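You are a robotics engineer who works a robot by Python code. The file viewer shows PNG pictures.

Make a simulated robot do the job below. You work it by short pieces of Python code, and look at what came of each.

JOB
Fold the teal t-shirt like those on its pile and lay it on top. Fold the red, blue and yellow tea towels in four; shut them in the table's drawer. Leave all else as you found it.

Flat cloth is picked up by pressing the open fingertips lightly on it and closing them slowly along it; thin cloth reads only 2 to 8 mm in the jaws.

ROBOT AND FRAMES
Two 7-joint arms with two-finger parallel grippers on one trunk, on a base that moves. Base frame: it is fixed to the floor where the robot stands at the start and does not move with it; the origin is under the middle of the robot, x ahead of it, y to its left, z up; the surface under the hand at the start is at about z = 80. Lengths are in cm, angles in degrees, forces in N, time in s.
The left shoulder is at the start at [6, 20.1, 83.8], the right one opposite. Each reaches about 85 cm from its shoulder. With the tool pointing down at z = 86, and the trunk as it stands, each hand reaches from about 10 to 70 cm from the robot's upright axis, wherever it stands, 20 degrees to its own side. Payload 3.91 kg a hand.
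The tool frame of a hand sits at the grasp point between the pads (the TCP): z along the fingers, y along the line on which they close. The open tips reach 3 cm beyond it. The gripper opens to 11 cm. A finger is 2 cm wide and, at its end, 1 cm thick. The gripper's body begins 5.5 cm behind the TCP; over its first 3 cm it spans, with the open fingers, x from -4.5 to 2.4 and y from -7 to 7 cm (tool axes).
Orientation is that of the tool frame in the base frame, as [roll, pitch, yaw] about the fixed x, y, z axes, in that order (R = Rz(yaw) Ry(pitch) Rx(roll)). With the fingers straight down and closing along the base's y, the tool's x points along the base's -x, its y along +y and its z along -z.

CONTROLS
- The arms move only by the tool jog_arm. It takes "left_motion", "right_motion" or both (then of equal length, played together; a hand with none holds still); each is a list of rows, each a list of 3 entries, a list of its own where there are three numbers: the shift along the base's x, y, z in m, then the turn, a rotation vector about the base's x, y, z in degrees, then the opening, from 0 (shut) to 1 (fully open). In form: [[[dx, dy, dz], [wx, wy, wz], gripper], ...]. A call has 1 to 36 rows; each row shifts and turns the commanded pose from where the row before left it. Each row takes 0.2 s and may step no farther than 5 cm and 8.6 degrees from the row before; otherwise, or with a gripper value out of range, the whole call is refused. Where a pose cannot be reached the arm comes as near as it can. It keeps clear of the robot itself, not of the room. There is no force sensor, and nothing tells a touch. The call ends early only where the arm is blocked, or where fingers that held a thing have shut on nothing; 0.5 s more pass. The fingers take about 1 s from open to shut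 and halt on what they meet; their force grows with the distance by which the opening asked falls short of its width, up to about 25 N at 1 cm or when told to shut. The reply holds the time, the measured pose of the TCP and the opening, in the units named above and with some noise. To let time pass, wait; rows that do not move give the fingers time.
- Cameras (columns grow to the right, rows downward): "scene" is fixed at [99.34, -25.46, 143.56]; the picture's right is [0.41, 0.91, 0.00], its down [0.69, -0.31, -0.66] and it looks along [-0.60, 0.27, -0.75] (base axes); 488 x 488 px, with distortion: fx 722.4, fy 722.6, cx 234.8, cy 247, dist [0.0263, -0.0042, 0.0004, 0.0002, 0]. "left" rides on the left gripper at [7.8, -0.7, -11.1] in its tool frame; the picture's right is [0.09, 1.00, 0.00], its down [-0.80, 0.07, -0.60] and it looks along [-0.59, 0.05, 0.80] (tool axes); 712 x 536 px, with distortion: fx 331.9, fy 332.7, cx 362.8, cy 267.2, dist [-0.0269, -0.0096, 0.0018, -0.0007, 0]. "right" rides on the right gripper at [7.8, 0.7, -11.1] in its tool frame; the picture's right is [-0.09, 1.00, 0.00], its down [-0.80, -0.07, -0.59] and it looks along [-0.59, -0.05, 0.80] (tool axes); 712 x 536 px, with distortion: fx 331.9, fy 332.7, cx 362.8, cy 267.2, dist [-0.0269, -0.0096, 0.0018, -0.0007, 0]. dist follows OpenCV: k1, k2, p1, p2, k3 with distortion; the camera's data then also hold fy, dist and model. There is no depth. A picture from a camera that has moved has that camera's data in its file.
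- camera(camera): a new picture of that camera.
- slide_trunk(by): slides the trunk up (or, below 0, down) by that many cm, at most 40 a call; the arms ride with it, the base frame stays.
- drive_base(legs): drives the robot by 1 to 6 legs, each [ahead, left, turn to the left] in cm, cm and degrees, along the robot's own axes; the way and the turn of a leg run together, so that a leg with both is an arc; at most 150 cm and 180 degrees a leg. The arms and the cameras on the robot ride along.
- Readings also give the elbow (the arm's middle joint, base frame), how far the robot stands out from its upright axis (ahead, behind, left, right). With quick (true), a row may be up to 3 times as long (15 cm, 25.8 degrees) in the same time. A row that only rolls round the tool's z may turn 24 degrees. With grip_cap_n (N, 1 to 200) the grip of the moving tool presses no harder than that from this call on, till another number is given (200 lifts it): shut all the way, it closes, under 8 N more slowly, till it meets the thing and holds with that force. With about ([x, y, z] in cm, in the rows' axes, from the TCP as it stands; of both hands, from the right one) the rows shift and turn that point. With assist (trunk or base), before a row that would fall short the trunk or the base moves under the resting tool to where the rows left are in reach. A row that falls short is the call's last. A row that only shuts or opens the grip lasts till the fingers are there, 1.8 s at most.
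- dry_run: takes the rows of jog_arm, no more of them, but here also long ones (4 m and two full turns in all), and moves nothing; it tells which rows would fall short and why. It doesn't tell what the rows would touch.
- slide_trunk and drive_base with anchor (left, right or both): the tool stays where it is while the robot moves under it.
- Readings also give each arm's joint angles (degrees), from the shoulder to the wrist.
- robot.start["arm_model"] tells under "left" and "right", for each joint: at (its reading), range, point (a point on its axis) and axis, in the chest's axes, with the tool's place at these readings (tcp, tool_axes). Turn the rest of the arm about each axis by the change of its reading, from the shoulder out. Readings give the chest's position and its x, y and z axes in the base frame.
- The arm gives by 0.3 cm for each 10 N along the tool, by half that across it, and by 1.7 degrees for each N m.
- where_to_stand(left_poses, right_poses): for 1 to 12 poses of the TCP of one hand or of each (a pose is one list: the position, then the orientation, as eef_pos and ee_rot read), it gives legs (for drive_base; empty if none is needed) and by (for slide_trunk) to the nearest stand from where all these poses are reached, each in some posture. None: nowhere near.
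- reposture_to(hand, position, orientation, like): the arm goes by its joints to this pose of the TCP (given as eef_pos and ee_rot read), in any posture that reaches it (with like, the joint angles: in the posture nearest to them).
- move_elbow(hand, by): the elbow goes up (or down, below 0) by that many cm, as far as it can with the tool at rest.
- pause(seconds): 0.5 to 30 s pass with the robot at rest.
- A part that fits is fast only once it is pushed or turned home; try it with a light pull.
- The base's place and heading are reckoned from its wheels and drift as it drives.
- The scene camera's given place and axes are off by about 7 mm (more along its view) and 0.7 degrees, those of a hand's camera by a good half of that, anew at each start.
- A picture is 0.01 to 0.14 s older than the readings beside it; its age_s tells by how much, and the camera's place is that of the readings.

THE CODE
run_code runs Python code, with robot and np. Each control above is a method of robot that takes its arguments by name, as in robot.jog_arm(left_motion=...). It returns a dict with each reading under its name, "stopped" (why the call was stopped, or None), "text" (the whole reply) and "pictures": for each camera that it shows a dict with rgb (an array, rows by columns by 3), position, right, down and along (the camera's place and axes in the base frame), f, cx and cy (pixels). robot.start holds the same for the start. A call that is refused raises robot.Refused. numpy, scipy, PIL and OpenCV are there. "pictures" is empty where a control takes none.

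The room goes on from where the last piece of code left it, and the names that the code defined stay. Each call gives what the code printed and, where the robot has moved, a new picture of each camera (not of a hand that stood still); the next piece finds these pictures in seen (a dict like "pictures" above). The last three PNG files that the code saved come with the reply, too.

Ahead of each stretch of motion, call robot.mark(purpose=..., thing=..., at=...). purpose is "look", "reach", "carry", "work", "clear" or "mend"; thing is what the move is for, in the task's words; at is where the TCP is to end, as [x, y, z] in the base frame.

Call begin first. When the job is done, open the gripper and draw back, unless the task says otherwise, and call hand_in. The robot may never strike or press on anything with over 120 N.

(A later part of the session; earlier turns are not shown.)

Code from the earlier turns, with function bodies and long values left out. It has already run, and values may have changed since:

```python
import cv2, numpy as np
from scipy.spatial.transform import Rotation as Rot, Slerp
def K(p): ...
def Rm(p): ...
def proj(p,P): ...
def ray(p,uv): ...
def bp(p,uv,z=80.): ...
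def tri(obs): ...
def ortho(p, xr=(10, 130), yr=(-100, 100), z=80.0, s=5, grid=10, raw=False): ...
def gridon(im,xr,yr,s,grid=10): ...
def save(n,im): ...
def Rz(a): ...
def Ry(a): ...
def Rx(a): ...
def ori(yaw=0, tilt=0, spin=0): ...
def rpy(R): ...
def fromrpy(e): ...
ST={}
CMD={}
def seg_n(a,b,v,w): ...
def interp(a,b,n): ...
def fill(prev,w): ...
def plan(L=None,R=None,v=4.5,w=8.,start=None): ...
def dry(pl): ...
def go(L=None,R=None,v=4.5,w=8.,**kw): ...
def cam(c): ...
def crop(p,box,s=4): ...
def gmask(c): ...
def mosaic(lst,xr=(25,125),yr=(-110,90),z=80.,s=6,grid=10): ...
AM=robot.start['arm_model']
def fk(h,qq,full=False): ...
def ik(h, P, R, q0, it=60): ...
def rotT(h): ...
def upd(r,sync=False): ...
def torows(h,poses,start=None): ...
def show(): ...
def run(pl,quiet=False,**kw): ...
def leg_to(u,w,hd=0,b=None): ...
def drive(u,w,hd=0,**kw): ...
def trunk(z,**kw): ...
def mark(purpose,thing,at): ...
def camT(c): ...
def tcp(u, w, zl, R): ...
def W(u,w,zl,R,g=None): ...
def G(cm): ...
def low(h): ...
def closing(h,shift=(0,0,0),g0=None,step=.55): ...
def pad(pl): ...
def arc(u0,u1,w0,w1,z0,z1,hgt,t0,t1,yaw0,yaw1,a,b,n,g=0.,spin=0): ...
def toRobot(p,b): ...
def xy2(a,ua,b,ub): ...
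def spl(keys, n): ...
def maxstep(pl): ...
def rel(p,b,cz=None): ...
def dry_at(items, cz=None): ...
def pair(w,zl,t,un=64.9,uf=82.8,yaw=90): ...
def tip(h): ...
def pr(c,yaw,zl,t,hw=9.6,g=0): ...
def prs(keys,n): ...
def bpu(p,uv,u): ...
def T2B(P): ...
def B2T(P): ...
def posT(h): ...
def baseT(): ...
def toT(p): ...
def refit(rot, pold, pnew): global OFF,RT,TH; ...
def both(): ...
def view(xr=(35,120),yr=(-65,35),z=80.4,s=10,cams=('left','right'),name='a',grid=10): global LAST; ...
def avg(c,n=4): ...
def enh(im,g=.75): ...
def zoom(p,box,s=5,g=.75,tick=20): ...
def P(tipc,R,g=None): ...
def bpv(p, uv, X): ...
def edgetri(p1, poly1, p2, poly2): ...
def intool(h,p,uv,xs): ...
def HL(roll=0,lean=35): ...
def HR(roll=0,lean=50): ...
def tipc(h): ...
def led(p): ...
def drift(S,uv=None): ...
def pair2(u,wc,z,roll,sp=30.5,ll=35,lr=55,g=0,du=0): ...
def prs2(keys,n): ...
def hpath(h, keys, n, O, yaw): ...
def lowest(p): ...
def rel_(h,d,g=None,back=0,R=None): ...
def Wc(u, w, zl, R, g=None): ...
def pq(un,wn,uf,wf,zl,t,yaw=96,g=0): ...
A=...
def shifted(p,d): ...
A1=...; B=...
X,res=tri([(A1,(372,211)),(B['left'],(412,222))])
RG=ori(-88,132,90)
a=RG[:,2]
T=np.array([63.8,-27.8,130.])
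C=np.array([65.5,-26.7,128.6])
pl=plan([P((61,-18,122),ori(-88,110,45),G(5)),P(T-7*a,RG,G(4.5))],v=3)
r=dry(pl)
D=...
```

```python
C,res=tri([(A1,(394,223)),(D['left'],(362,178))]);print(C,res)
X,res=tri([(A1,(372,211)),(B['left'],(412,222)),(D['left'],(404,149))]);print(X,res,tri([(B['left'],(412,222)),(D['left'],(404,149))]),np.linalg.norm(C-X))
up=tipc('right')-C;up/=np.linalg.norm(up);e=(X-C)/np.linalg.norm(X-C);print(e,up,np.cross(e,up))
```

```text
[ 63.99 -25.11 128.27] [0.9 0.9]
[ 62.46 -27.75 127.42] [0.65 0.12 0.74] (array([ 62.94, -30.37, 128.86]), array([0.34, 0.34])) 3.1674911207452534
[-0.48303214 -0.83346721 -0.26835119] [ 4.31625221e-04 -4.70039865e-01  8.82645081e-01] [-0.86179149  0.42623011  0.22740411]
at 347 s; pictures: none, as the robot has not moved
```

```python
RG=ori(-68,132,90);a=RG[:,2];T=np.array([63.6,-28.2,130.2])
pl=plan([P(T-6*a,RG,G(4.5))],v=1.5,w=5);r=dry(pl)
if 'every row' in r['text']:
    run(pl);E={'left':avg('left')};save('a',zoom(E['left'],(200,40,520,310),3))
```

```text
dry 4 rows step 1 : every row is in reach
left [ 61.12 -21.85 124.15] z [ 0.28 -0.69  0.67] y [ 0.25 -0.62 -0.75] open 4.65 q [-119.7, -72.5, -103.7, 123.0, 76.6, 46.1, -75.0]
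right [ 61.81 -35.86 150.76] z [ 0.72 -0.   -0.7 ] y [ 0.  1. -0.] open 0.53 q [-36.1, 18.6, 35.2, 51.2, -63.6, 102.4, 43.8]
t 348.3 baseT [ 20.25 -33.02   3.9 ] chest z 112.42 stopped None
left err [ 0.03  0.15 -0.03] 0.2
at 348 s; pictures: scene, left, a.png
```

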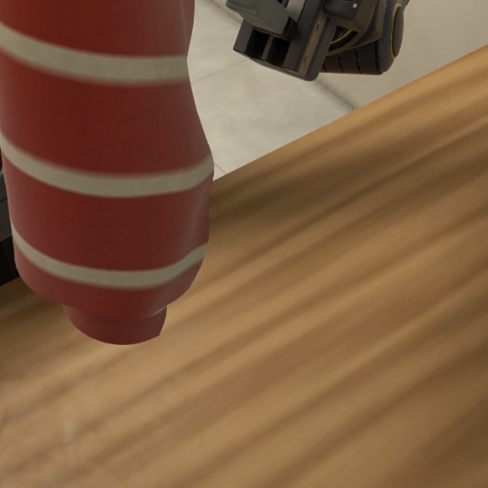

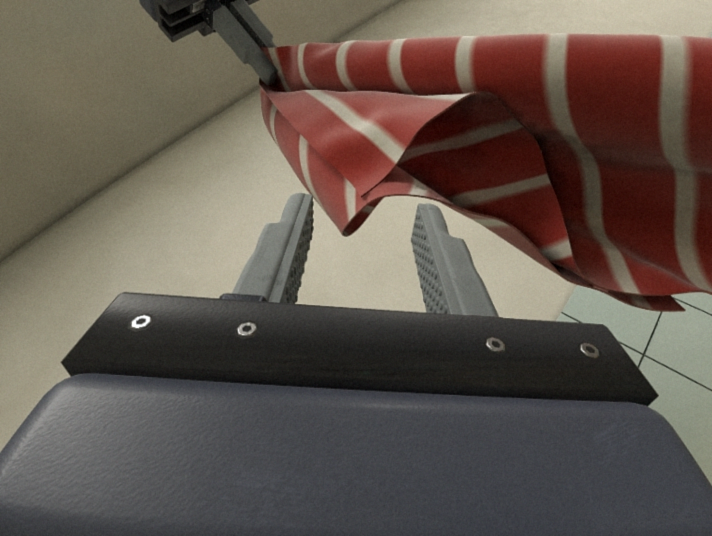

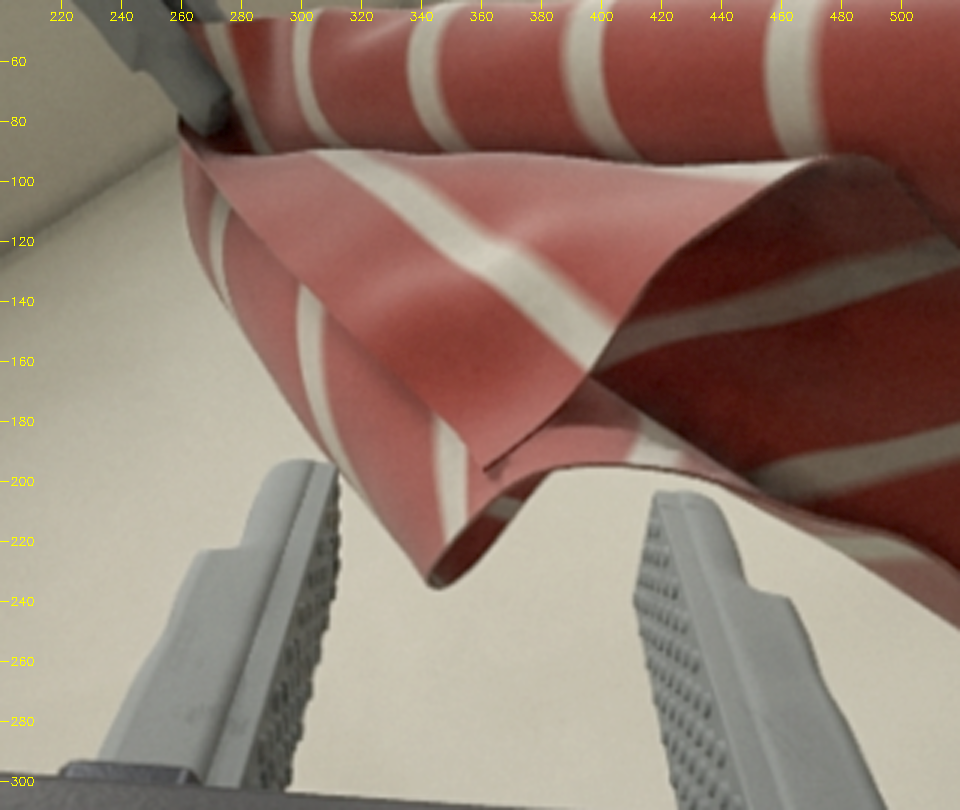

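```python
def tl(h,X): return np.round((np.array(X)-posT(h))@rotT(h),1)
for nm,d_,e_ in[('corner',(361.5,177.7),(361,196)),('stripe lo',(399,155),(396,164)),('stripe hi',(409,142.5),(404.5,149.5)),('other layer stripe',(353,196),(354,222)),('2nd stripe',(455,117),(468,93))]:
    X_,res=tri([(D['left'],d_),(E['left'],e_)]);print(nm,X_,res,tl('left',X_))
```

```text
corner [ 64.04 -27.02 129.69] [0.06 0.06] [-0.8 -0.2  8.1]
stripe lo [ 62.74 -29.27 128.57] [0.08 0.08] [1.3 1.7 8.5]
stripe hi [ 61.98 -29.81 128.29] [0.09 0.09] [2.2 2.1 8.5]
other layer stripe [ 64.49 -25.41 128.9 ] [0.03 0.03] [-1.8 -0.5  6.6]
2nd stripe [ 61.16 -35.39 127.93] [0.46 0.46] [ 5.   5.6 11.9]
at 348 s; pictures: none, as the robot has not moved
```

```python
def tmove(h,d,g=None):
    p,R,_=CMD[h];return (p+R@np.array(d,float),R,g)
go([tmove('left',(.8,.7,3)),tmove('left',(.8,.7,7.6))],v=1.5,quiet=True)
p=camT('left');save('a',zoom(p,(220,100,500,320),3))
run({'left':closing('left',step=.9)})
```

```text
time_s: 350.2
left_eef_pos: [66.24, -15.94, 128.14]
left_ee_rot: [-48.2, 0.0, -148.3]
left_opening: 4.65
left_joint angles: [-129.4, -83.6, -92.2, 121.1, 83.4, 28.2, -84.8]
left_elbow: [41.0, 22.0, 107.2]
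left hand out of reach, approached as far as the arm can: row 7 (row 7: joint 1, 2 at its end (1 is at the shoulder); short by 1.1 cm and 0.0 degrees)
right_eef_pos: [67.2, -24.76, 150.76]
right_ee_rot: [-179.8, 45.8, -170.2]
right_opening: 0.53
right_joint angles: [-35.9, 18.4, 35.2, 51.6, -63.4, 102.2, 44.0]
right_elbow: [45.7, -50.0, 144.8]
left joints allow a turn about the tool's z of: [80.0, -260.0]
trunk travel left (down, up): [-56.9, 2.1]
robot x, y, heading: [25.81, -29.08, 13.8]
stands out: [46.0, 29.0, 53.0, 33.0]
chest position: [25.59, -28.88, 112.53]
chest axes: [[0.9711, 0.2386, -0.0015], [-0.2386, 0.9711, -0.0005], [0.0013, 0.0009, 1.0]]
left [ 62.38 -27.04 128.1 ] z [ 0.28 -0.69  0.67] y [ 0.24 -0.62 -0.75] open 0.0 q [-129.4, -83.7, -92.2, 121.1, 83.8, 28.1, -85.2]
right [ 61.8  -35.88 150.76] z [ 0.72 -0.   -0.7 ] y [ 0.  1. -0.] open 0.53 q [-35.9, 18.4, 35.2, 51.6, -63.4, 102.2, 44.0]
t 353.8 baseT [ 20.25 -33.02   3.9 ] chest z 112.53 stopped None
left err [-0.26  0.93 -0.64] 0.4
at 354 s; pictures: scene, left, a.png
```

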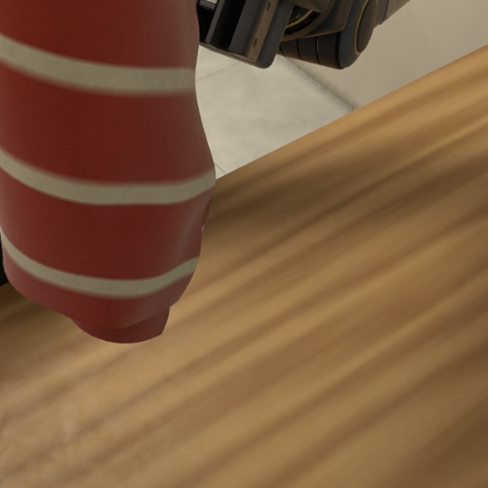

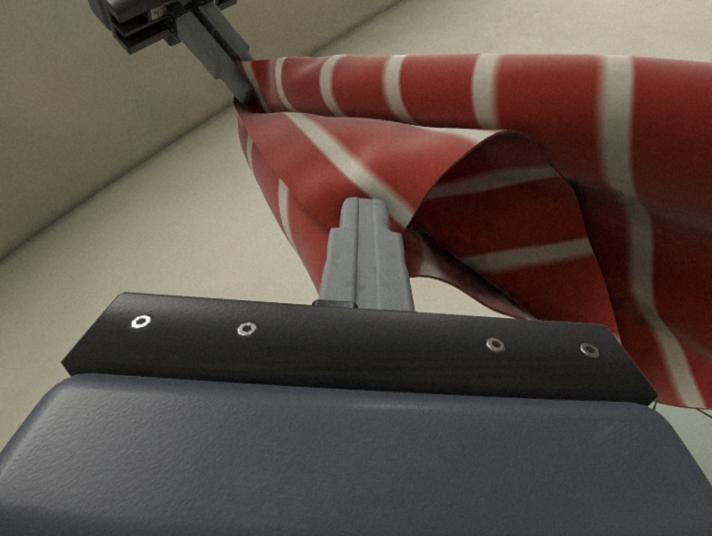

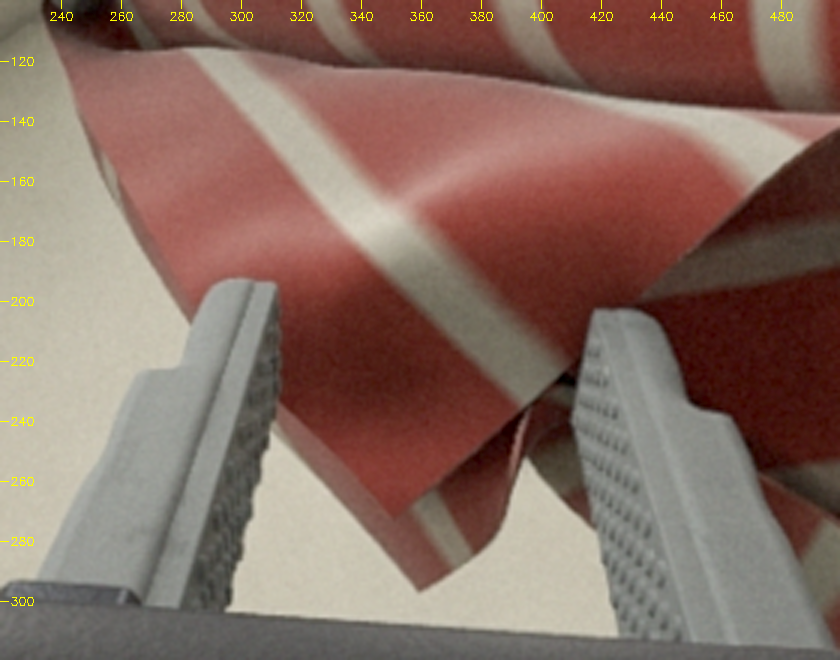

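```python
upd({},True);CMD['left'][2]=0;CMD['right'][2]=0
F=camT('left')
for nm,d_,e_,f_ in[('corner',(361.5,177.7),(361,196),(351,271.5)),('stripe lo',(399,155),(396,164),(395,235)),('stripe hi',(409,142.5),(404.5,149.5),(408,222))]:
    X_,res=tri([(D['left'],d_),(E['left'],e_),(p,f_)]);print(nm,X_,res,tl('left',X_),tl('left',tri([(E['left'],e_),(p,f_)])[0]))
save('a',zoom(F,(260,100,520,320),4))
```

```text
corner [ 63.98 -26.95 129.51] [0.15 0.05 0.18] [-1.5 -0.7  1.3] [-1.3 -0.6  1.1]
stripe lo [ 62.58 -28.98 128.27] [0.16 0.09 0.15] [0.5 1.1 1.5] [0.9 1.1 0.8]
stripe hi [ 61.71 -29.28 127.8 ] [0.21 0.15 0.22] [1.5 1.4 1.2] [ 2.   1.3 -0.1]
at 356 s; pictures: a.png
```

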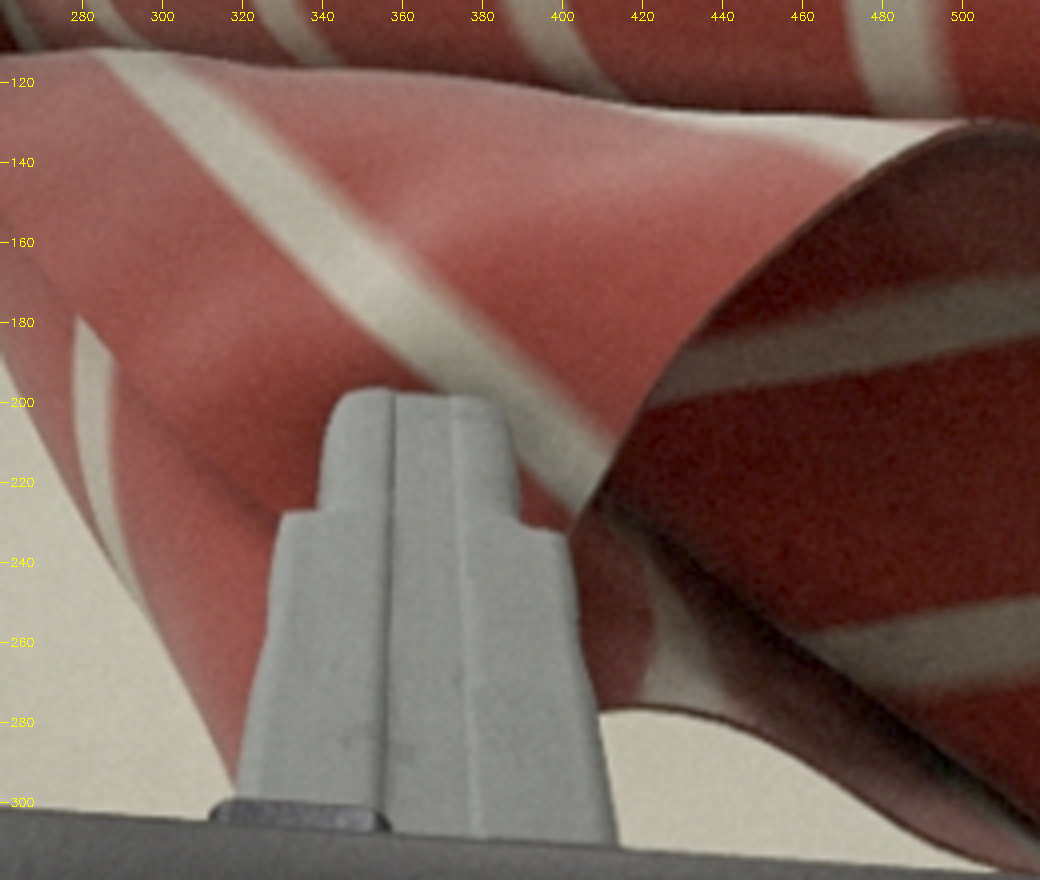

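```python
p0,R0,_=CMD['left'];R1=R0@Rz(48)
pl=plan([(p0-4*R0[:,2]+[0,2,0],R0,G(3)),(p0-5.5*R0[:,2]+[0,7,0],R1,G(5))],[(None,),(CMD['right'][0]+[0,7,0],)],v=1.5,w=7);r=dry(pl)
if 'every row' in r['text']:
    run(pl);robot.pause(seconds=1.5);H={'left':avg('left')};save('a',zoom(H['left'],(200,40,520,310),3))
    Xs=[np.array(x)+[0,7,0] for x in[(64.04,-27.02,129.69),(62.74,-29.27,128.57),(61.98,-29.81,128.29)]];print(proj(H['left'],Xs),[tl('left',x) for x in Xs])
```

```text
dry 11 rows step 1 : every row is in reach
left [ 60.84 -16.21 124.42] z [ 0.28 -0.69  0.67] y [ 0.86 -0.14 -0.5 ] open 5.0 q [-110.2, -71.1, -100.3, 120.8, 66.2, 49.1, -108.1]
right [ 61.79 -28.73 150.79] z [ 0.72 -0.01 -0.7 ] y [ 0.01  1.   -0.  ] open 0.53 q [-47.1, 29.5, 33.4, 40.3, -70.5, 106.1, 46.1]
t 358.4 baseT [ 20.25 -33.02   3.9 ] chest z 112.45 stopped None
left err [-0.    0.03 -0.01] 0.4
right err [-0.01  0.15  0.03] 0.1
[[371.80222142 215.51624448]
 [372.58459567 167.93551212]
 [366.45165257 152.10071069]] [array([-1.6,  0.6,  7. ]), array([1.2, 0.4, 7.5]), array([ 2. , -0. ,  7.5])]
at 362 s; pictures: scene, right, left, a.png
```

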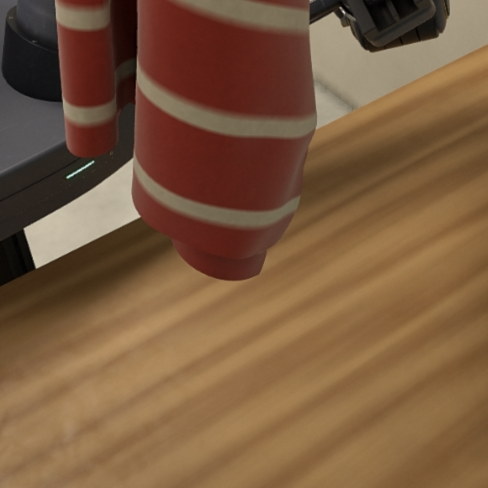

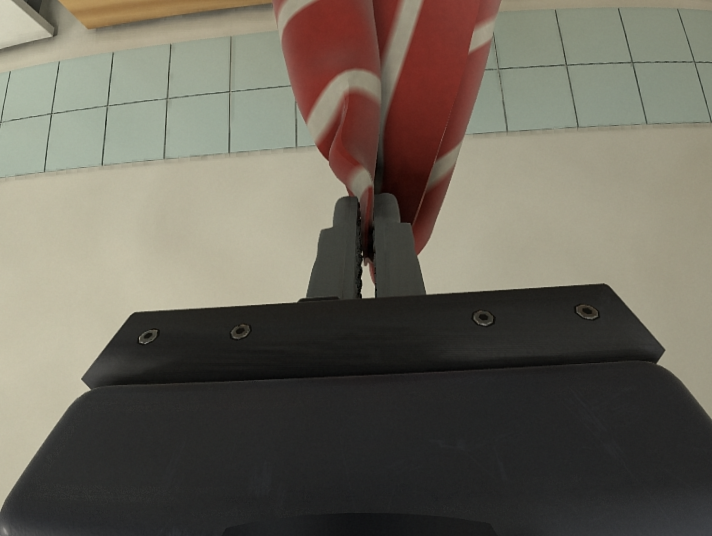

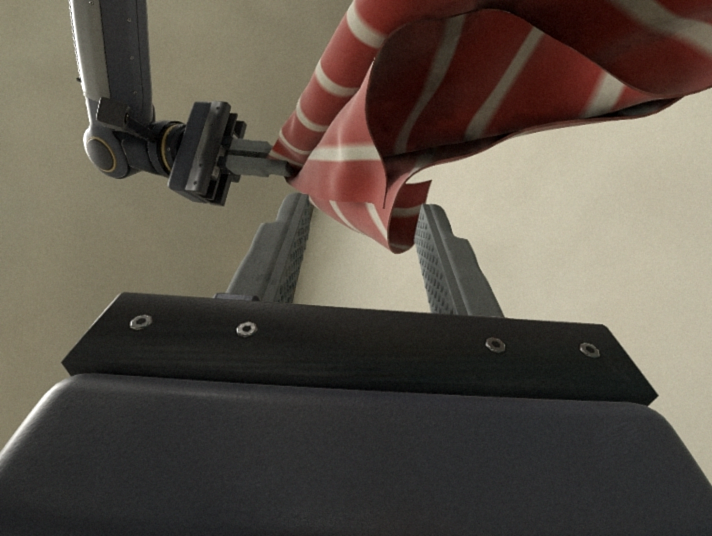

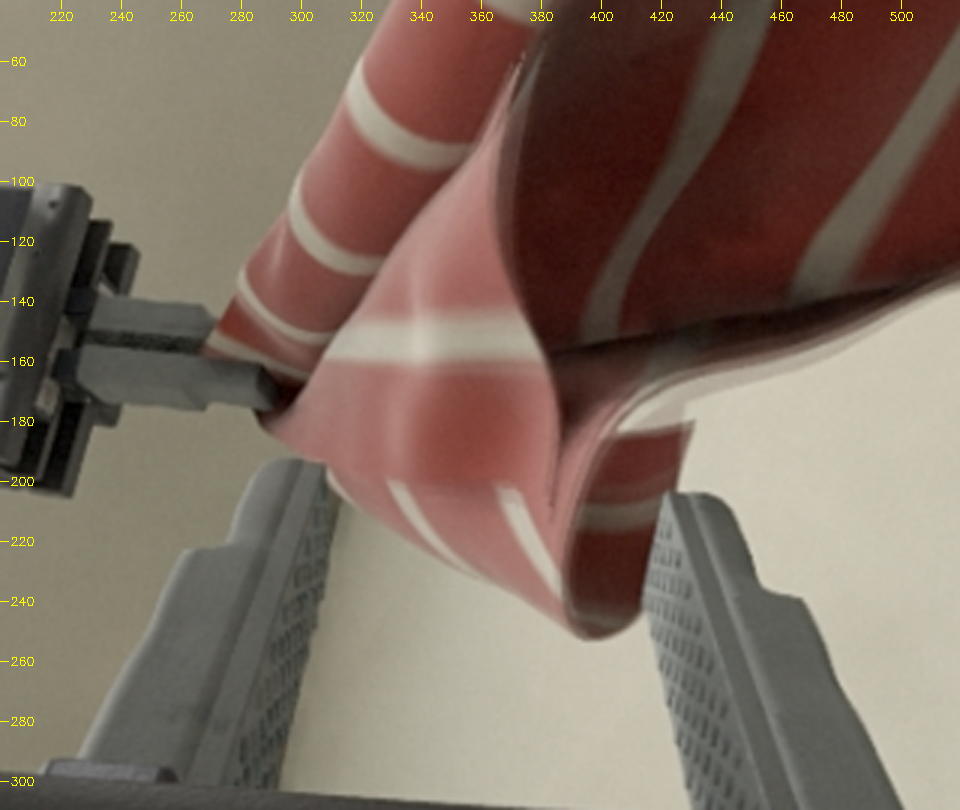

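```python
E1=shifted(E['left'],(0,7.1,0));p1=shifted(p,(0,7.1,0))
for nm,e_,h_ in[('corner',(361,196),(384,210)),('lo',(396,164),(381,162)),('hi',(404.5,149.5),(375,145))]:
    X_,res=tri([(E1,e_),(H['left'],h_)]);print(nm,res,tl('left',X_))
pl=plan([tmove('left',(2.4,.3,2.5),G(3.4)),tmove('left',(2.4,.2,7.2))],v=1.3);r=dry(pl)
if 'every row' in r['text']:
    run(pl);J=avg('left');save('a',zoom(J,(220,100,500,320),4))
```

```text
corner [0.03 0.03] [-2.4  1.6  9.5]
lo [0.04 0.04] [0.9 1.  9.1]
hi [0.06 0.06] [1.9 0.5 9.1]
dry 7 rows step 1 : every row is in reach
left [ 61.91 -22.91 127.78] z [ 0.28 -0.69  0.67] y [ 0.86 -0.14 -0.5 ] open 3.39 q [-122.9, -70.1, -99.0, 121.6, 82.7, 42.7, -123.7]
right [ 61.81 -28.75 150.71] z [ 0.72 -0.01 -0.7 ] y [ 0.  1. -0.] open 0.53 q [-46.2, 29.5, 35.0, 40.8, -71.3, 106.2, 46.5]
t 363.6 baseT [ 20.25 -33.02   3.9 ] chest z 112.48 stopped None
left err [-0.06  0.04 -0.03] 0.2
at 365 s; pictures: scene, left, a.png
```

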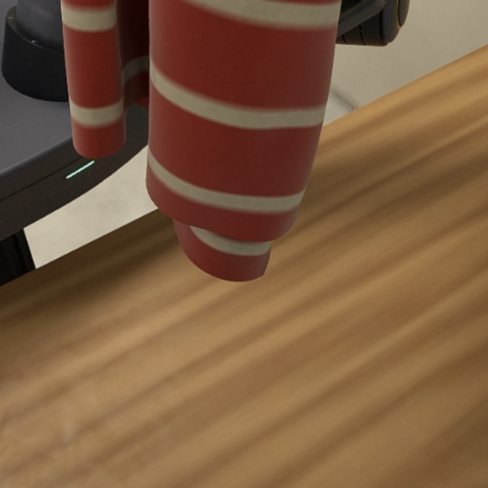

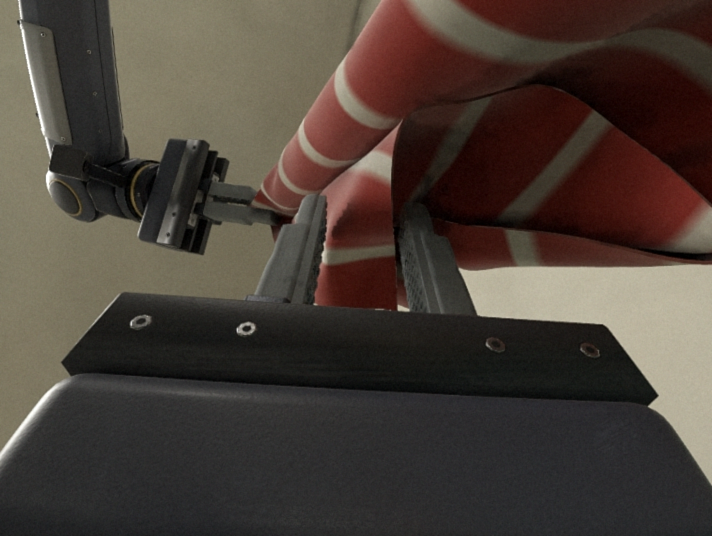

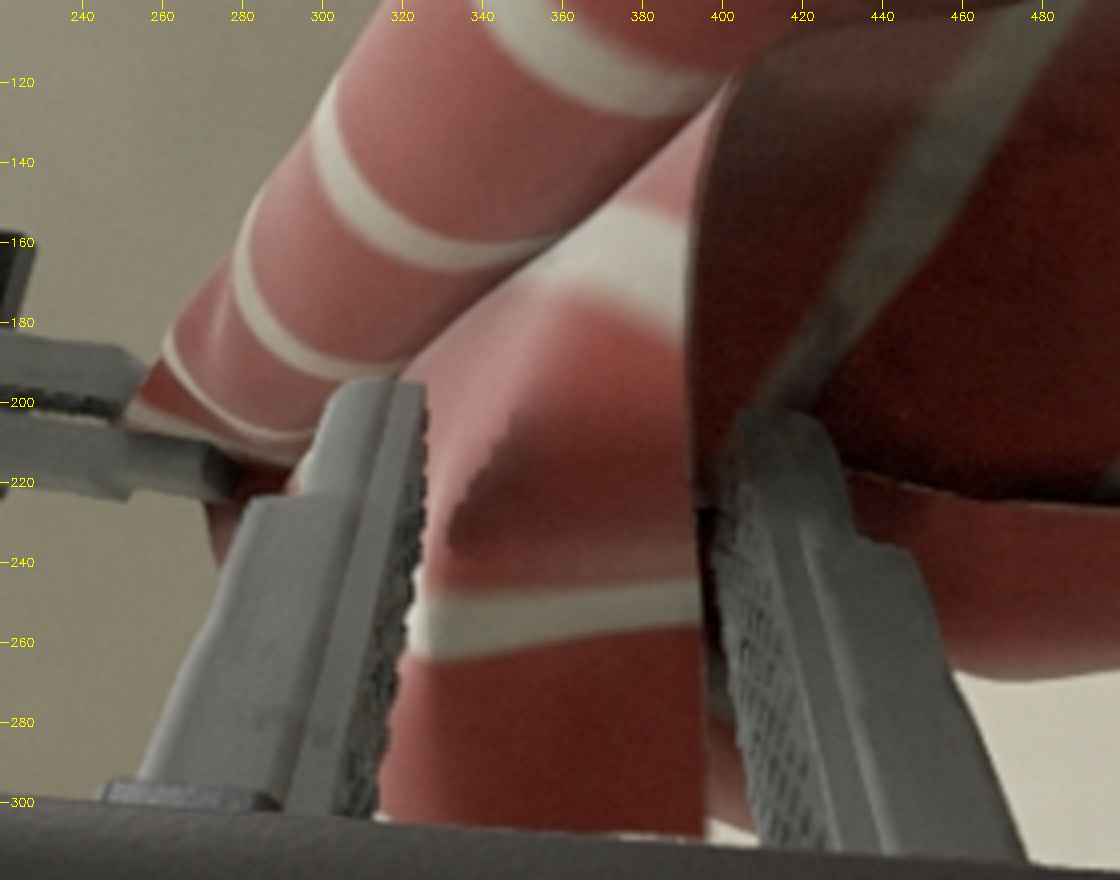

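```python
pl=plan([tmove('left',(-.2,.6,.3)),tmove('left',(-.4,.7,2.1))],v=.7);r=dry(pl)
if 'every row' in r['text']:
    run(pl);J2=avg('left');save('a',zoom(J2,(220,100,500,320),4))
```

```text
dry 4 rows step 1 : every row is in reach
left [ 63.31 -24.13 129.07] z [ 0.28 -0.69  0.67] y [ 0.86 -0.14 -0.5 ] open 3.39 q [-126.7, -70.2, -98.0, 118.8, 84.9, 41.0, -124.4]
right [ 61.81 -28.77 150.74] z [ 0.72 -0.01 -0.7 ] y [ 0.  1. -0.] open 0.53 q [-46.3, 29.5, 35.0, 40.7, -71.4, 106.3, 46.4]
t 366.2 baseT [ 20.25 -33.02   3.9 ] chest z 112.48 stopped None
left err [-0.02  0.08 -0.01] 0.2
at 368 s; pictures: scene, left, a.png
```

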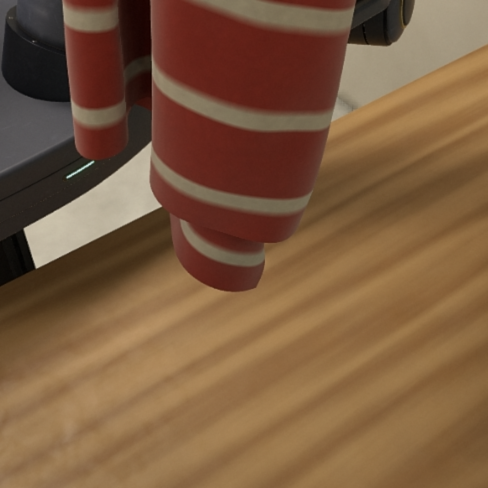

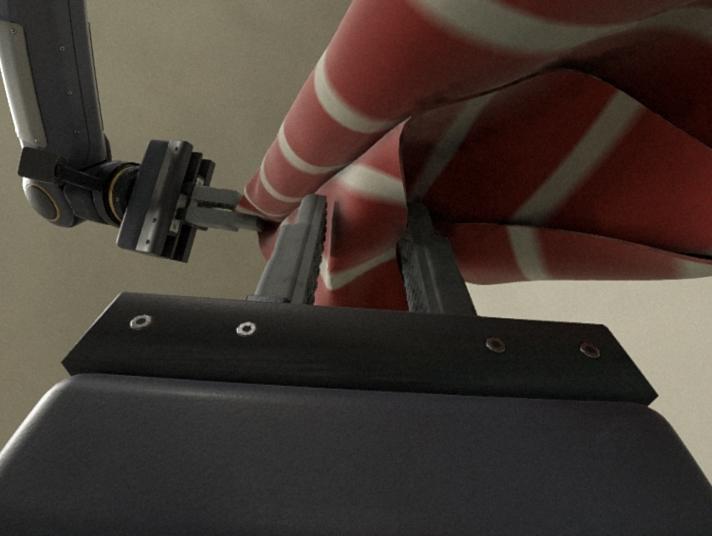

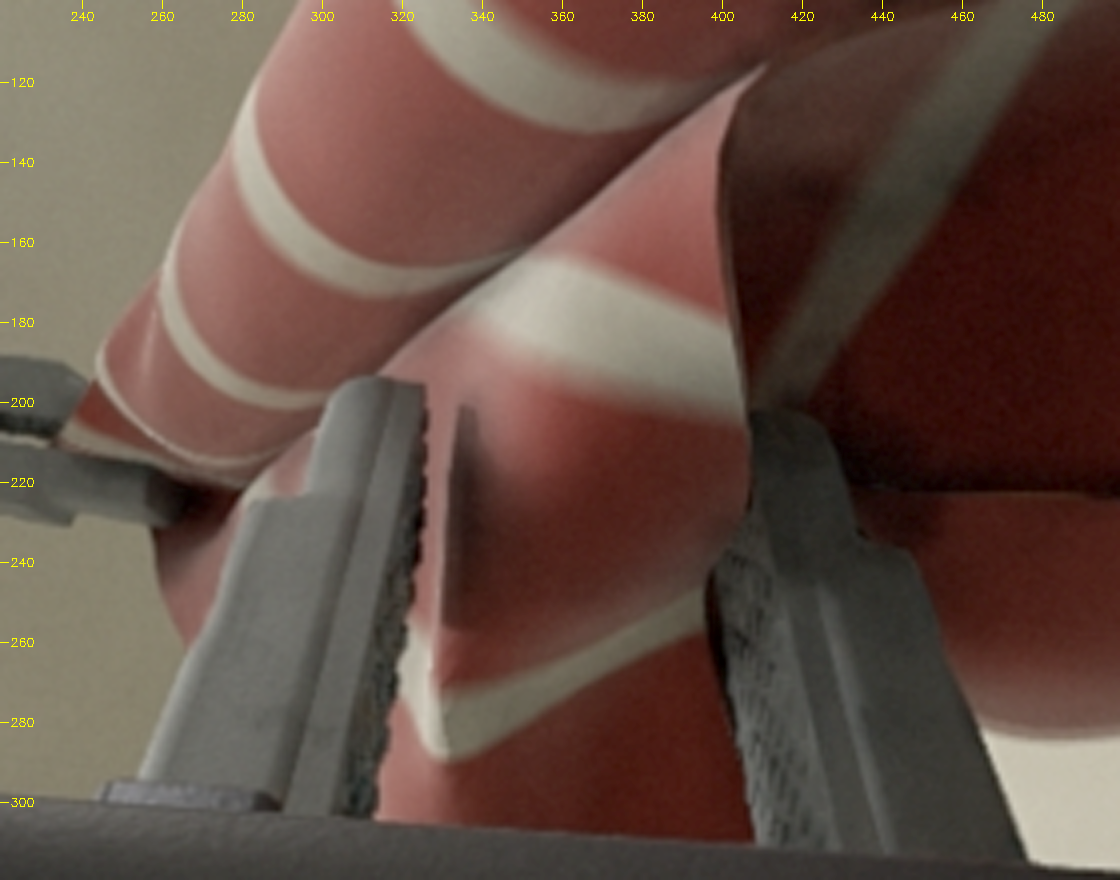

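```python
run({'left':closing('left',step=.9)})
if ST['left_opening']>.1:
    go([(CMD['left'][0]+[-2,7,1],)],v=1.5)
```

```text
left [ 63.33 -24.18 129.11] z [ 0.28 -0.69  0.67] y [ 0.86 -0.14 -0.5 ] open 0.24 q [-126.7, -70.0, -97.9, 118.8, 84.8, 40.8, -124.3]
right [ 61.81 -28.77 150.74] z [ 0.72 -0.01 -0.7 ] y [ 0.  1. -0.] open 0.53 q [-46.3, 29.5, 35.0, 40.7, -71.4, 106.3, 46.4]
t 370.9 baseT [ 20.25 -33.02   3.9 ] chest z 112.48 stopped None
left err [-0.01  0.03  0.03] 0.3
left [ 61.35 -17.19 130.19] z [ 0.27 -0.69  0.67] y [ 0.86 -0.14 -0.5 ] open 0.24 q [-113.2, -62.5, -94.7, 119.8, 77.2, 47.6, -108.2]
right [ 61.82 -28.69 150.66] z [ 0.71 -0.   -0.7 ] y [ 0.  1. -0.] open 0.56 q [-46.4, 29.8, 35.0, 40.2, -71.4, 106.4, 46.1]
t 372.5 baseT [ 20.25 -33.02   3.9 ] chest z 112.36 stopped None
left err [0.02 0.02 0.11] 0.5
at 373 s; pictures: scene, left
```

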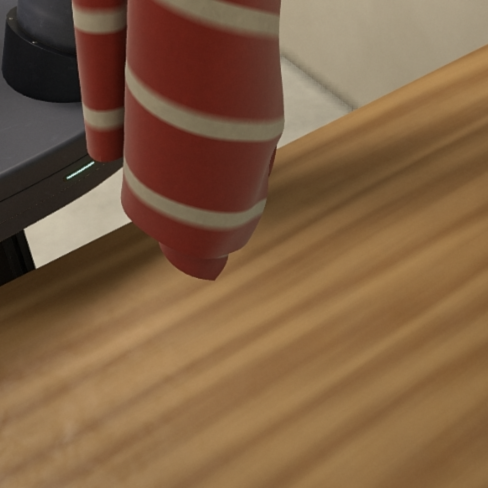

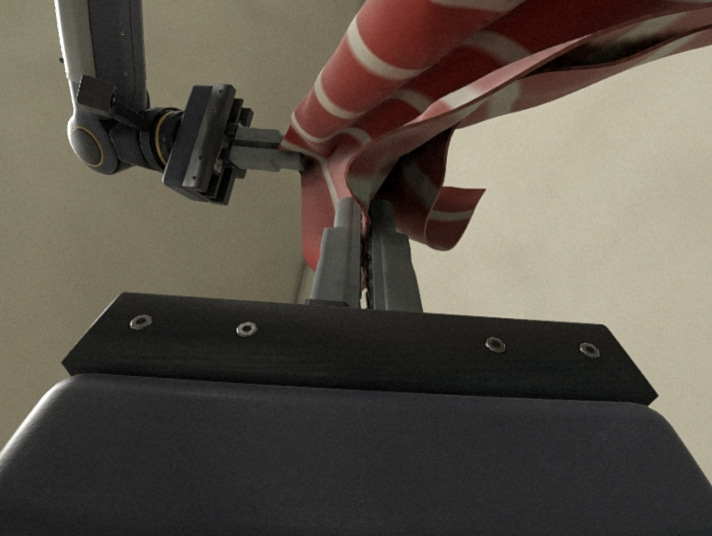

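```python
mark('mend','red tea towel',[60,-13,151])
pl=plan([P((63,-16,141),ori(-35,95,100)),P((62,-14,149),ori(-10,50,95)),(None,),(None,),P((62,-14,150),ori(-10,50,95))],
        [W(63,-32,146,ori(0,46)),W(62,-35,144,ori(0,46)),W(62,-35,144,ori(0,46),G(2.5)),W(61.7,-35.4,144,ori(0,46),G(6)),P((52,-44,135),ori(30,65))],v=[2.5,2.5,1,.15,3],w=7);r=dry(pl)
print([round(np.linalg.norm(l[0]+3*l[1][:,2]-r_[0]-3*r_[1][:,2]),1) for l,r_ in zip(pl['left'],pl['right'])][::3])
```

```text
dry 29 rows step 1 : every row is in reach
[np.float64(18.6), np.float64(17.1), np.float64(16.6), np.float64(17.0), np.float64(17.9), np.float64(19.8), np.float64(21.4), np.float64(21.7), np.float64(25.7), np.float64(32.6)]
at 374 s; pictures: scene
```

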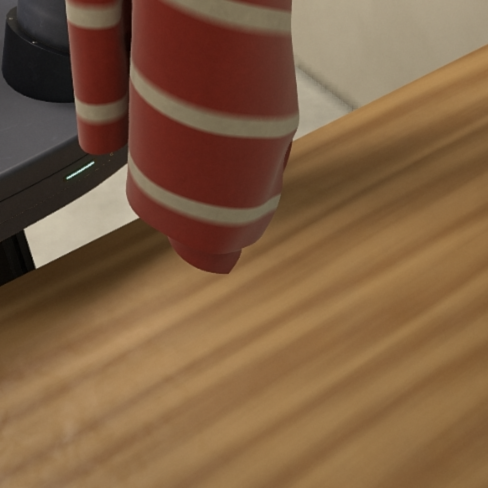

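```python
pl=plan([P((63,-16,141),ori(-35,95,100)),P((62,-14,149),ori(-10,50,95)),(None,),(None,),P((62,-14,151),ori(-10,52,95)),(None,)],
        [W(63,-32,146,ori(0,46)),W(62,-35,144,ori(0,46)),W(62,-35,144,ori(0,46),G(2.5)),W(61.7,-35.4,144,ori(0,46),G(6)),P((56,-45,135),ori(30,62)),P((52,-41,121),ori(70,78),G(9))],v=[2.5,2.5,1,.15,3,3],w=7);r=dry(pl)
if 'every row' in r['text']:
    run(pl);robot.pause(seconds=2);A={'right':avg('right'),'scene':camT('scene'),'left':camT('left')};save('a',zoom(A['right'],(200,0,520,310),3)[::-1,::-1].copy())
```

```text
dry 36 rows step 1 : every row is in reach
left [ 59.57 -13.65 152.83] z [ 0.78 -0.14 -0.61] y [-0.62  0.02 -0.79] open 0.24 q [-68.0, -1.0, -24.1, 59.7, 145.8, -83.0, -72.5]
right [ 50.95 -43.71 121.69] z [ 0.33  0.92 -0.21] y [-0.94  0.34 -0.  ] open 9.03 q [-78.8, -58.3, -53.0, 137.2, -14.6, 32.2, -42.4]
t 383.9 baseT [ 20.25 -33.02   3.9 ] chest z 112.36 stopped None
left err [-0.1  -0.06 -0.02] 0.2
right err [-0.04  0.04  0.07] 0.2
at 389 s; pictures: scene, right, left, a.png
```

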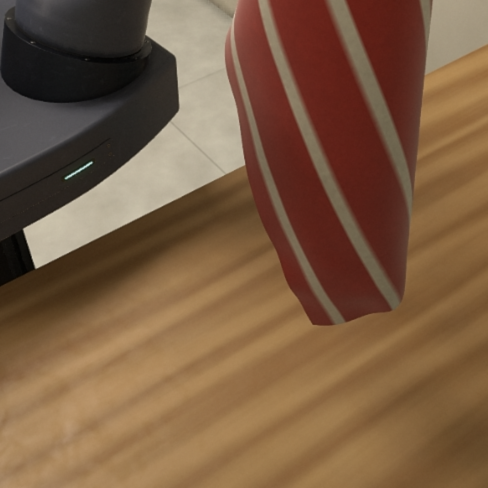

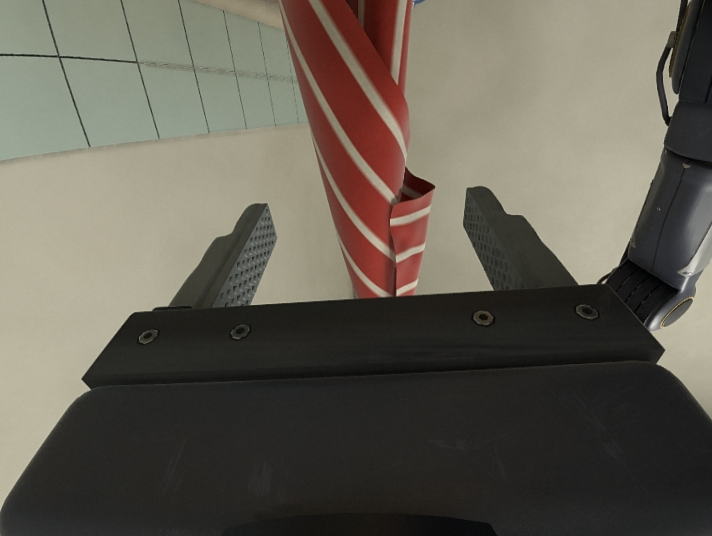

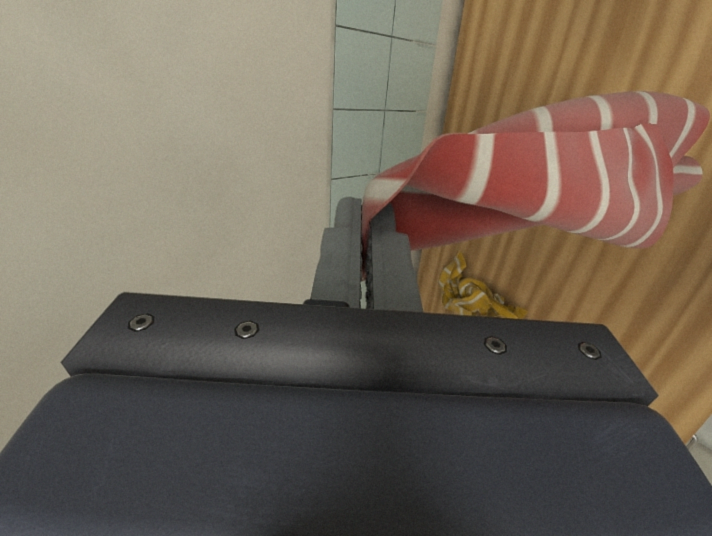

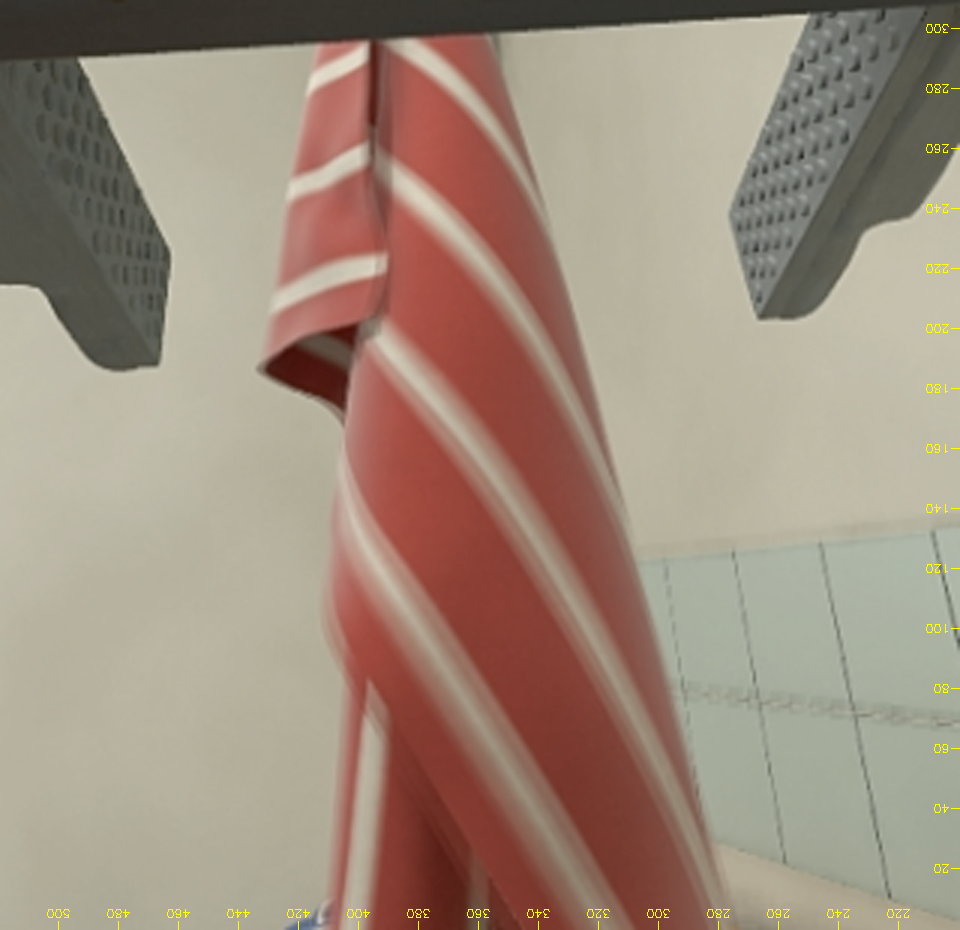

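```python
A['left']=avg('left');save('a',zoom(A['left'],(560,80,712,260),5));save('b',zoom(A['right'],(370,160,450,290),7))
for nm,l_,r_ in[('corner',(657,124),(395,202)),('s1',(640,126),(391,222)),('s2',(627,129),(396,258)),('fold',(655,245),(434,186))]:
    print(nm,tri([(A['left'],l_),(A['right'],r_)]))
```

```text
corner (array([ 56.86, -19.34, 125.58]), array([0.21, 0.21]))
s1 (array([ 57.47, -19.09, 128.02]), array([0.15, 0.15]))
s2 (array([ 57.11, -18.92, 132.69]), array([0.14, 0.14]))
fold (array([ 53.76, -10.26, 125.62]), array([0.03, 0.03]))
at 389 s; pictures: a.png, b.png
```

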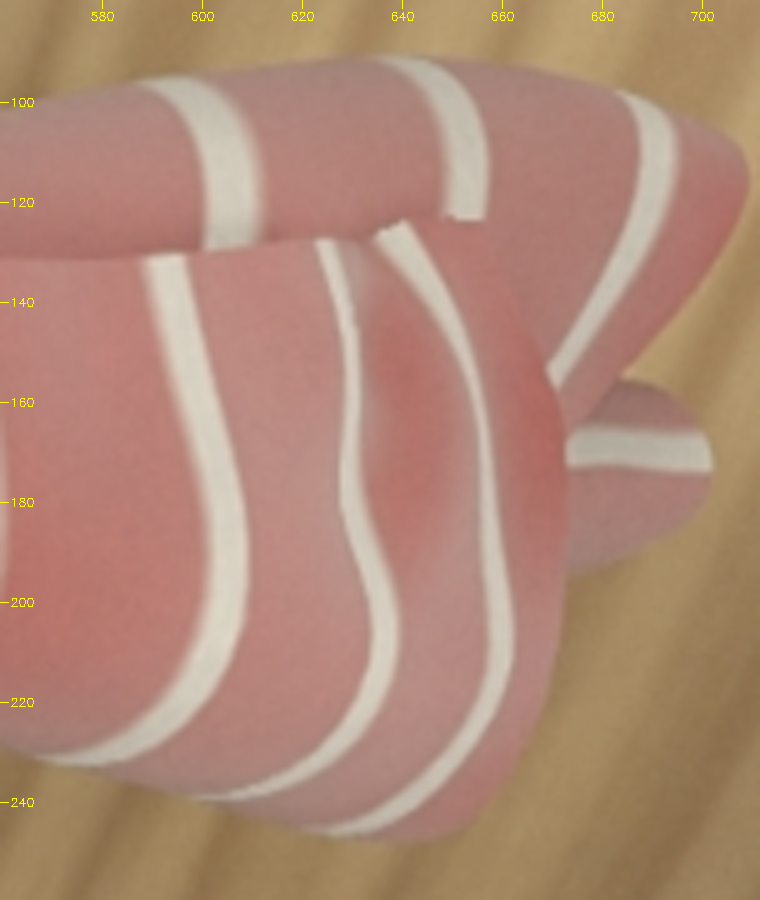

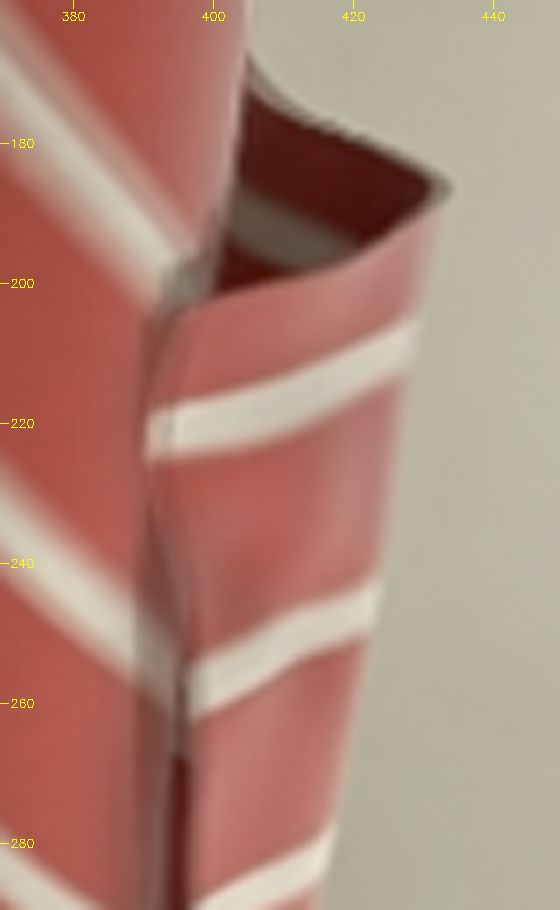

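```python
def flapR(head,lean=20,into=45,side=1,slope=0):
    # head: heading of the inward normal; side=+1 if the flap runs from the corner to the left of that heading
    n=Rz(head)@np.array([np.cos(np.radians(slope)),0,-np.sin(np.radians(slope))]);e=side*Rz(head)@np.array([0,1.,0]);up=Rz(head)@np.array([np.sin(np.radians(slope)),0,np.cos(np.radians(slope))])
    c,s=np.cos(np.radians(lean)),np.sin(np.radians(lean));f=c*up+s*e;x=c*e-s*up
    a=np.cos(np.radians(into))*f+np.sin(np.radians(into))*n
    return np.c_[x,np.cross(a,x),a]
RG=flapR(30,20,42);a=RG[:,2];T=np.array([56.2,-17.1,128.]);print(np.round(RG,2))
print(np.degrees(Rot.from_matrix(RG@CMD['right'][1].T).magnitude()))
pl=plan(None,[P(T-7*a,RG,G(4.2)),P(T,RG)],v=3);r=dry(pl)
```

```text
[[-0.47 -0.76  0.45]
 [ 0.81 -0.17  0.55]
 [-0.34  0.63  0.7 ]]
79.10671809913902
dry 13 rows step 1 : right hand would fall short: row 7, 8, 9, 10, 11, 12, 13 (row 7: joint 1, 2 at its end (1 is at the shoulder); short by 1.1 cm and 4.0 degrees; another posture of the arm reaches the last pose; with assist the robot looks for a place from which the rows are in reach)
at 389 s; pictures: scene
```

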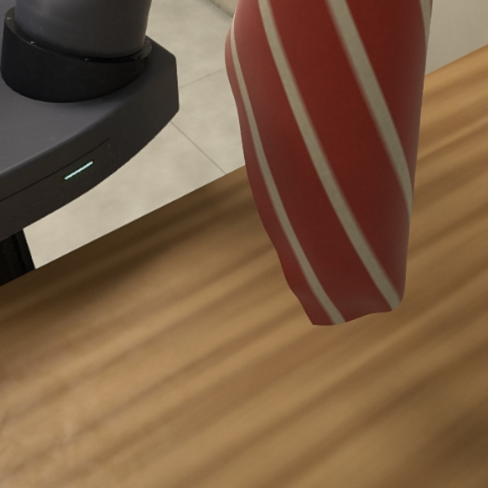

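```python
def chestT(b=None,cz=None):
    b=baseT() if b is None else b;return np.array([b[0],b[1],ST['chest position'][2] if cz is None else cz]),Rz(b[2])
def ikT(h,pose,q0,b=None,cz=None):
    c,Rb=chestT(b,cz);return ik(h,Rb.T@(pose[0]-c),Rb.T@pose[1],q0,100)
def fkT(h,qq,b=None,cz=None):
    c,Rb=chestT(b,cz);p,R,pts,_=fk(h,qq,True);return c+Rb@p,Rb@R,c+pts@Rb.T
def margin(h,qq):
    rg=np.array(AM[h]['range']);return round(float(np.minimum(qq-rg[:,0],rg[:,1]-qq).min()))
def sols(h,pose,b=None,n=40,seed=0):
    rs=np.random.RandomState(seed);rg=np.array(AM[h]['range']);out=[]
    for i in range(n):
        qq,e=ikT(h,pose,rg[:,0]+(rg[:,1]-rg[:,0])*(.15+.7*rs.rand(7)),b)
        if e<.1: out.append(qq)
    return out
qn=np.array(ST['right_joint angles'])
for b in(None,(10,-33,4)):
    ss=sols('right',P(T-7*a,RG),b);ss.sort(key=lambda x:-margin('right',x));print(b)
    for qq in ss[:9]: print(np.round(qq),margin('right',qq),'elbow',np.round(fkT('right',qq,b)[2][3]),'dq',round(np.abs(qq-qn).max()))
```

```text
None
[  6.  77.  48. 136. -53. -98.  -4.] 16 elbow [ 60. -56. 119.] dq 135
[ 12.  83.  54. 136. -56. -90. -10.] 16 elbow [ 61. -58. 114.] dq 142
[ 21.  98.  63. 136. -60. -74. -20.] 16 elbow [ 59. -60. 104.] dq 156
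[   2.   73.   45.  136.  -51. -102.   -1.] 13 elbow [ 60. -55. 121.] dq 134
[   1.   71.   43.  136.  -50. -103.    1.] 12 elbow [ 60. -55. 122.] dq 136
[  -3.   68.   39.  136.  -47. -107.    4.] 8 elbow [ 59. -53. 125.] dq 140
[  -5.   67.   37.  136.  -46. -109.    6.] 6 elbow [ 58. -53. 126.] dq 141
[ 27. 112.  69. 136. -62. -59. -29.] 6 elbow [ 56. -60.  96.] dq 171
[ 28. 113.  70. 136. -62. -58. -29.] 5 elbow [ 56. -60.  95.] dq 171
(10, -33, 4)
[ 20.  78.  56. 122. -59. -77.  10.] 30 elbow [ 49. -63. 115.] dq 137
[ 19.  78.  55. 122. -58. -77.  10.] 30 elbow [ 49. -63. 115.] dq 136
[ 13.  70.  47. 122. -54. -86.  16.] 29 elbow [ 49. -61. 121.] dq 128
[  9.  67.  42. 122. -52. -90.  19.] 25 elbow [ 48. -60. 123.] dq 125
[  6.  64.  38. 122. -50. -93.  22.] 22 elbow [ 48. -59. 125.] dq 126
[  6.  64.  38. 122. -50. -93.  22.] 22 elbow [ 48. -58. 125.] dq 126
[  7.  65.  39. 122. -50. -93.  21.] 22 elbow [ 48. -59. 125.] dq 125
[ 30. 100.  72. 122. -65. -53.  -4.] 18 elbow [ 47. -64. 101.] dq 159
[  1.  61.  33. 122. -47. -98.  26.] 17 elbow [ 47. -57. 128.] dq 130
at 389 s; pictures: none, as the robot has not moved
```

```python
b=(10,-33,3.9)
def simpath(h,q0,q1,b,ax=(59,-15)):
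    out=[]
    for t in np.linspace(0,1,9):
        p,R,pts=fkT(h,q0+(q1-q0)*t,b);tp=p+3*R[:,2];cm=p+R@[8,0,-11]
        out.append((np.round(tp).tolist(),np.round(pts[5]).tolist(),round(min(np.hypot(*(x[:2]-ax)) for x in(tp,cm,pts[5],p-7*R[:,2])))))
    for o in out: print(o)
q1,e=ikT('right',P(T-12*a,RG),[13,70,47,122,-54,-86,16],b);print(np.round(q1),e);simpath('right',qn,q1,b)
ss=[x for x in sols('right',P(T-7*a,RG),b,80,1) if x[5]>0];ss.sort(key=lambda x:np.abs(x-qn).max())
for qq in ss[:6]: print(np.round(qq),margin('right',qq),'elbow',np.round(fkT('right',qq,b)[2][3]))
```

```text
[ 16.  73.  41. 127. -61. -91.  14.] 0.007728329191748129
([42.0, -41.0, 121.0], [34.0, -63.0, 126.0], 31)
([47.0, -42.0, 125.0], [33.0, -60.0, 130.0], 29)
([51.0, -39.0, 127.0], [33.0, -54.0, 132.0], 26)
([53.0, -33.0, 126.0], [36.0, -49.0, 130.0], 19)
([53.0, -26.0, 122.0], [39.0, -44.0, 125.0], 13)
([51.0, -20.0, 117.0], [41.0, -41.0, 119.0], 9)
([48.0, -17.0, 114.0], [42.0, -39.0, 112.0], 11)
([48.0, -18.0, 116.0], [41.0, -38.0, 107.0], 11)
([51.0, -24.0, 120.0], [40.0, -37.0, 103.0], 12)
[  16.   74.   51.  122.  124.   82. -167.] 5 elbow [ 49. -62. 118.]
[  14.   72.   49.  122.  125.   84. -165.] 7 elbow [ 49. -62. 120.]
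[ -77.   82.  -59.  122. -150.  113.  -68.] 2 elbow [ 22. -23. 128.]
[  11.   69.   45.  122.  127.   88. -163.] 9 elbow [ 49. -61. 122.]
[   8.   65.   40.  122.  129.   92. -159.] 13 elbow [ 48. -59. 124.]
[   1.   61.   33.  122.  133.   97. -154.] 18 elbow [ 47. -57. 127.]
at 389 s; pictures: none, as the robot has not moved
```

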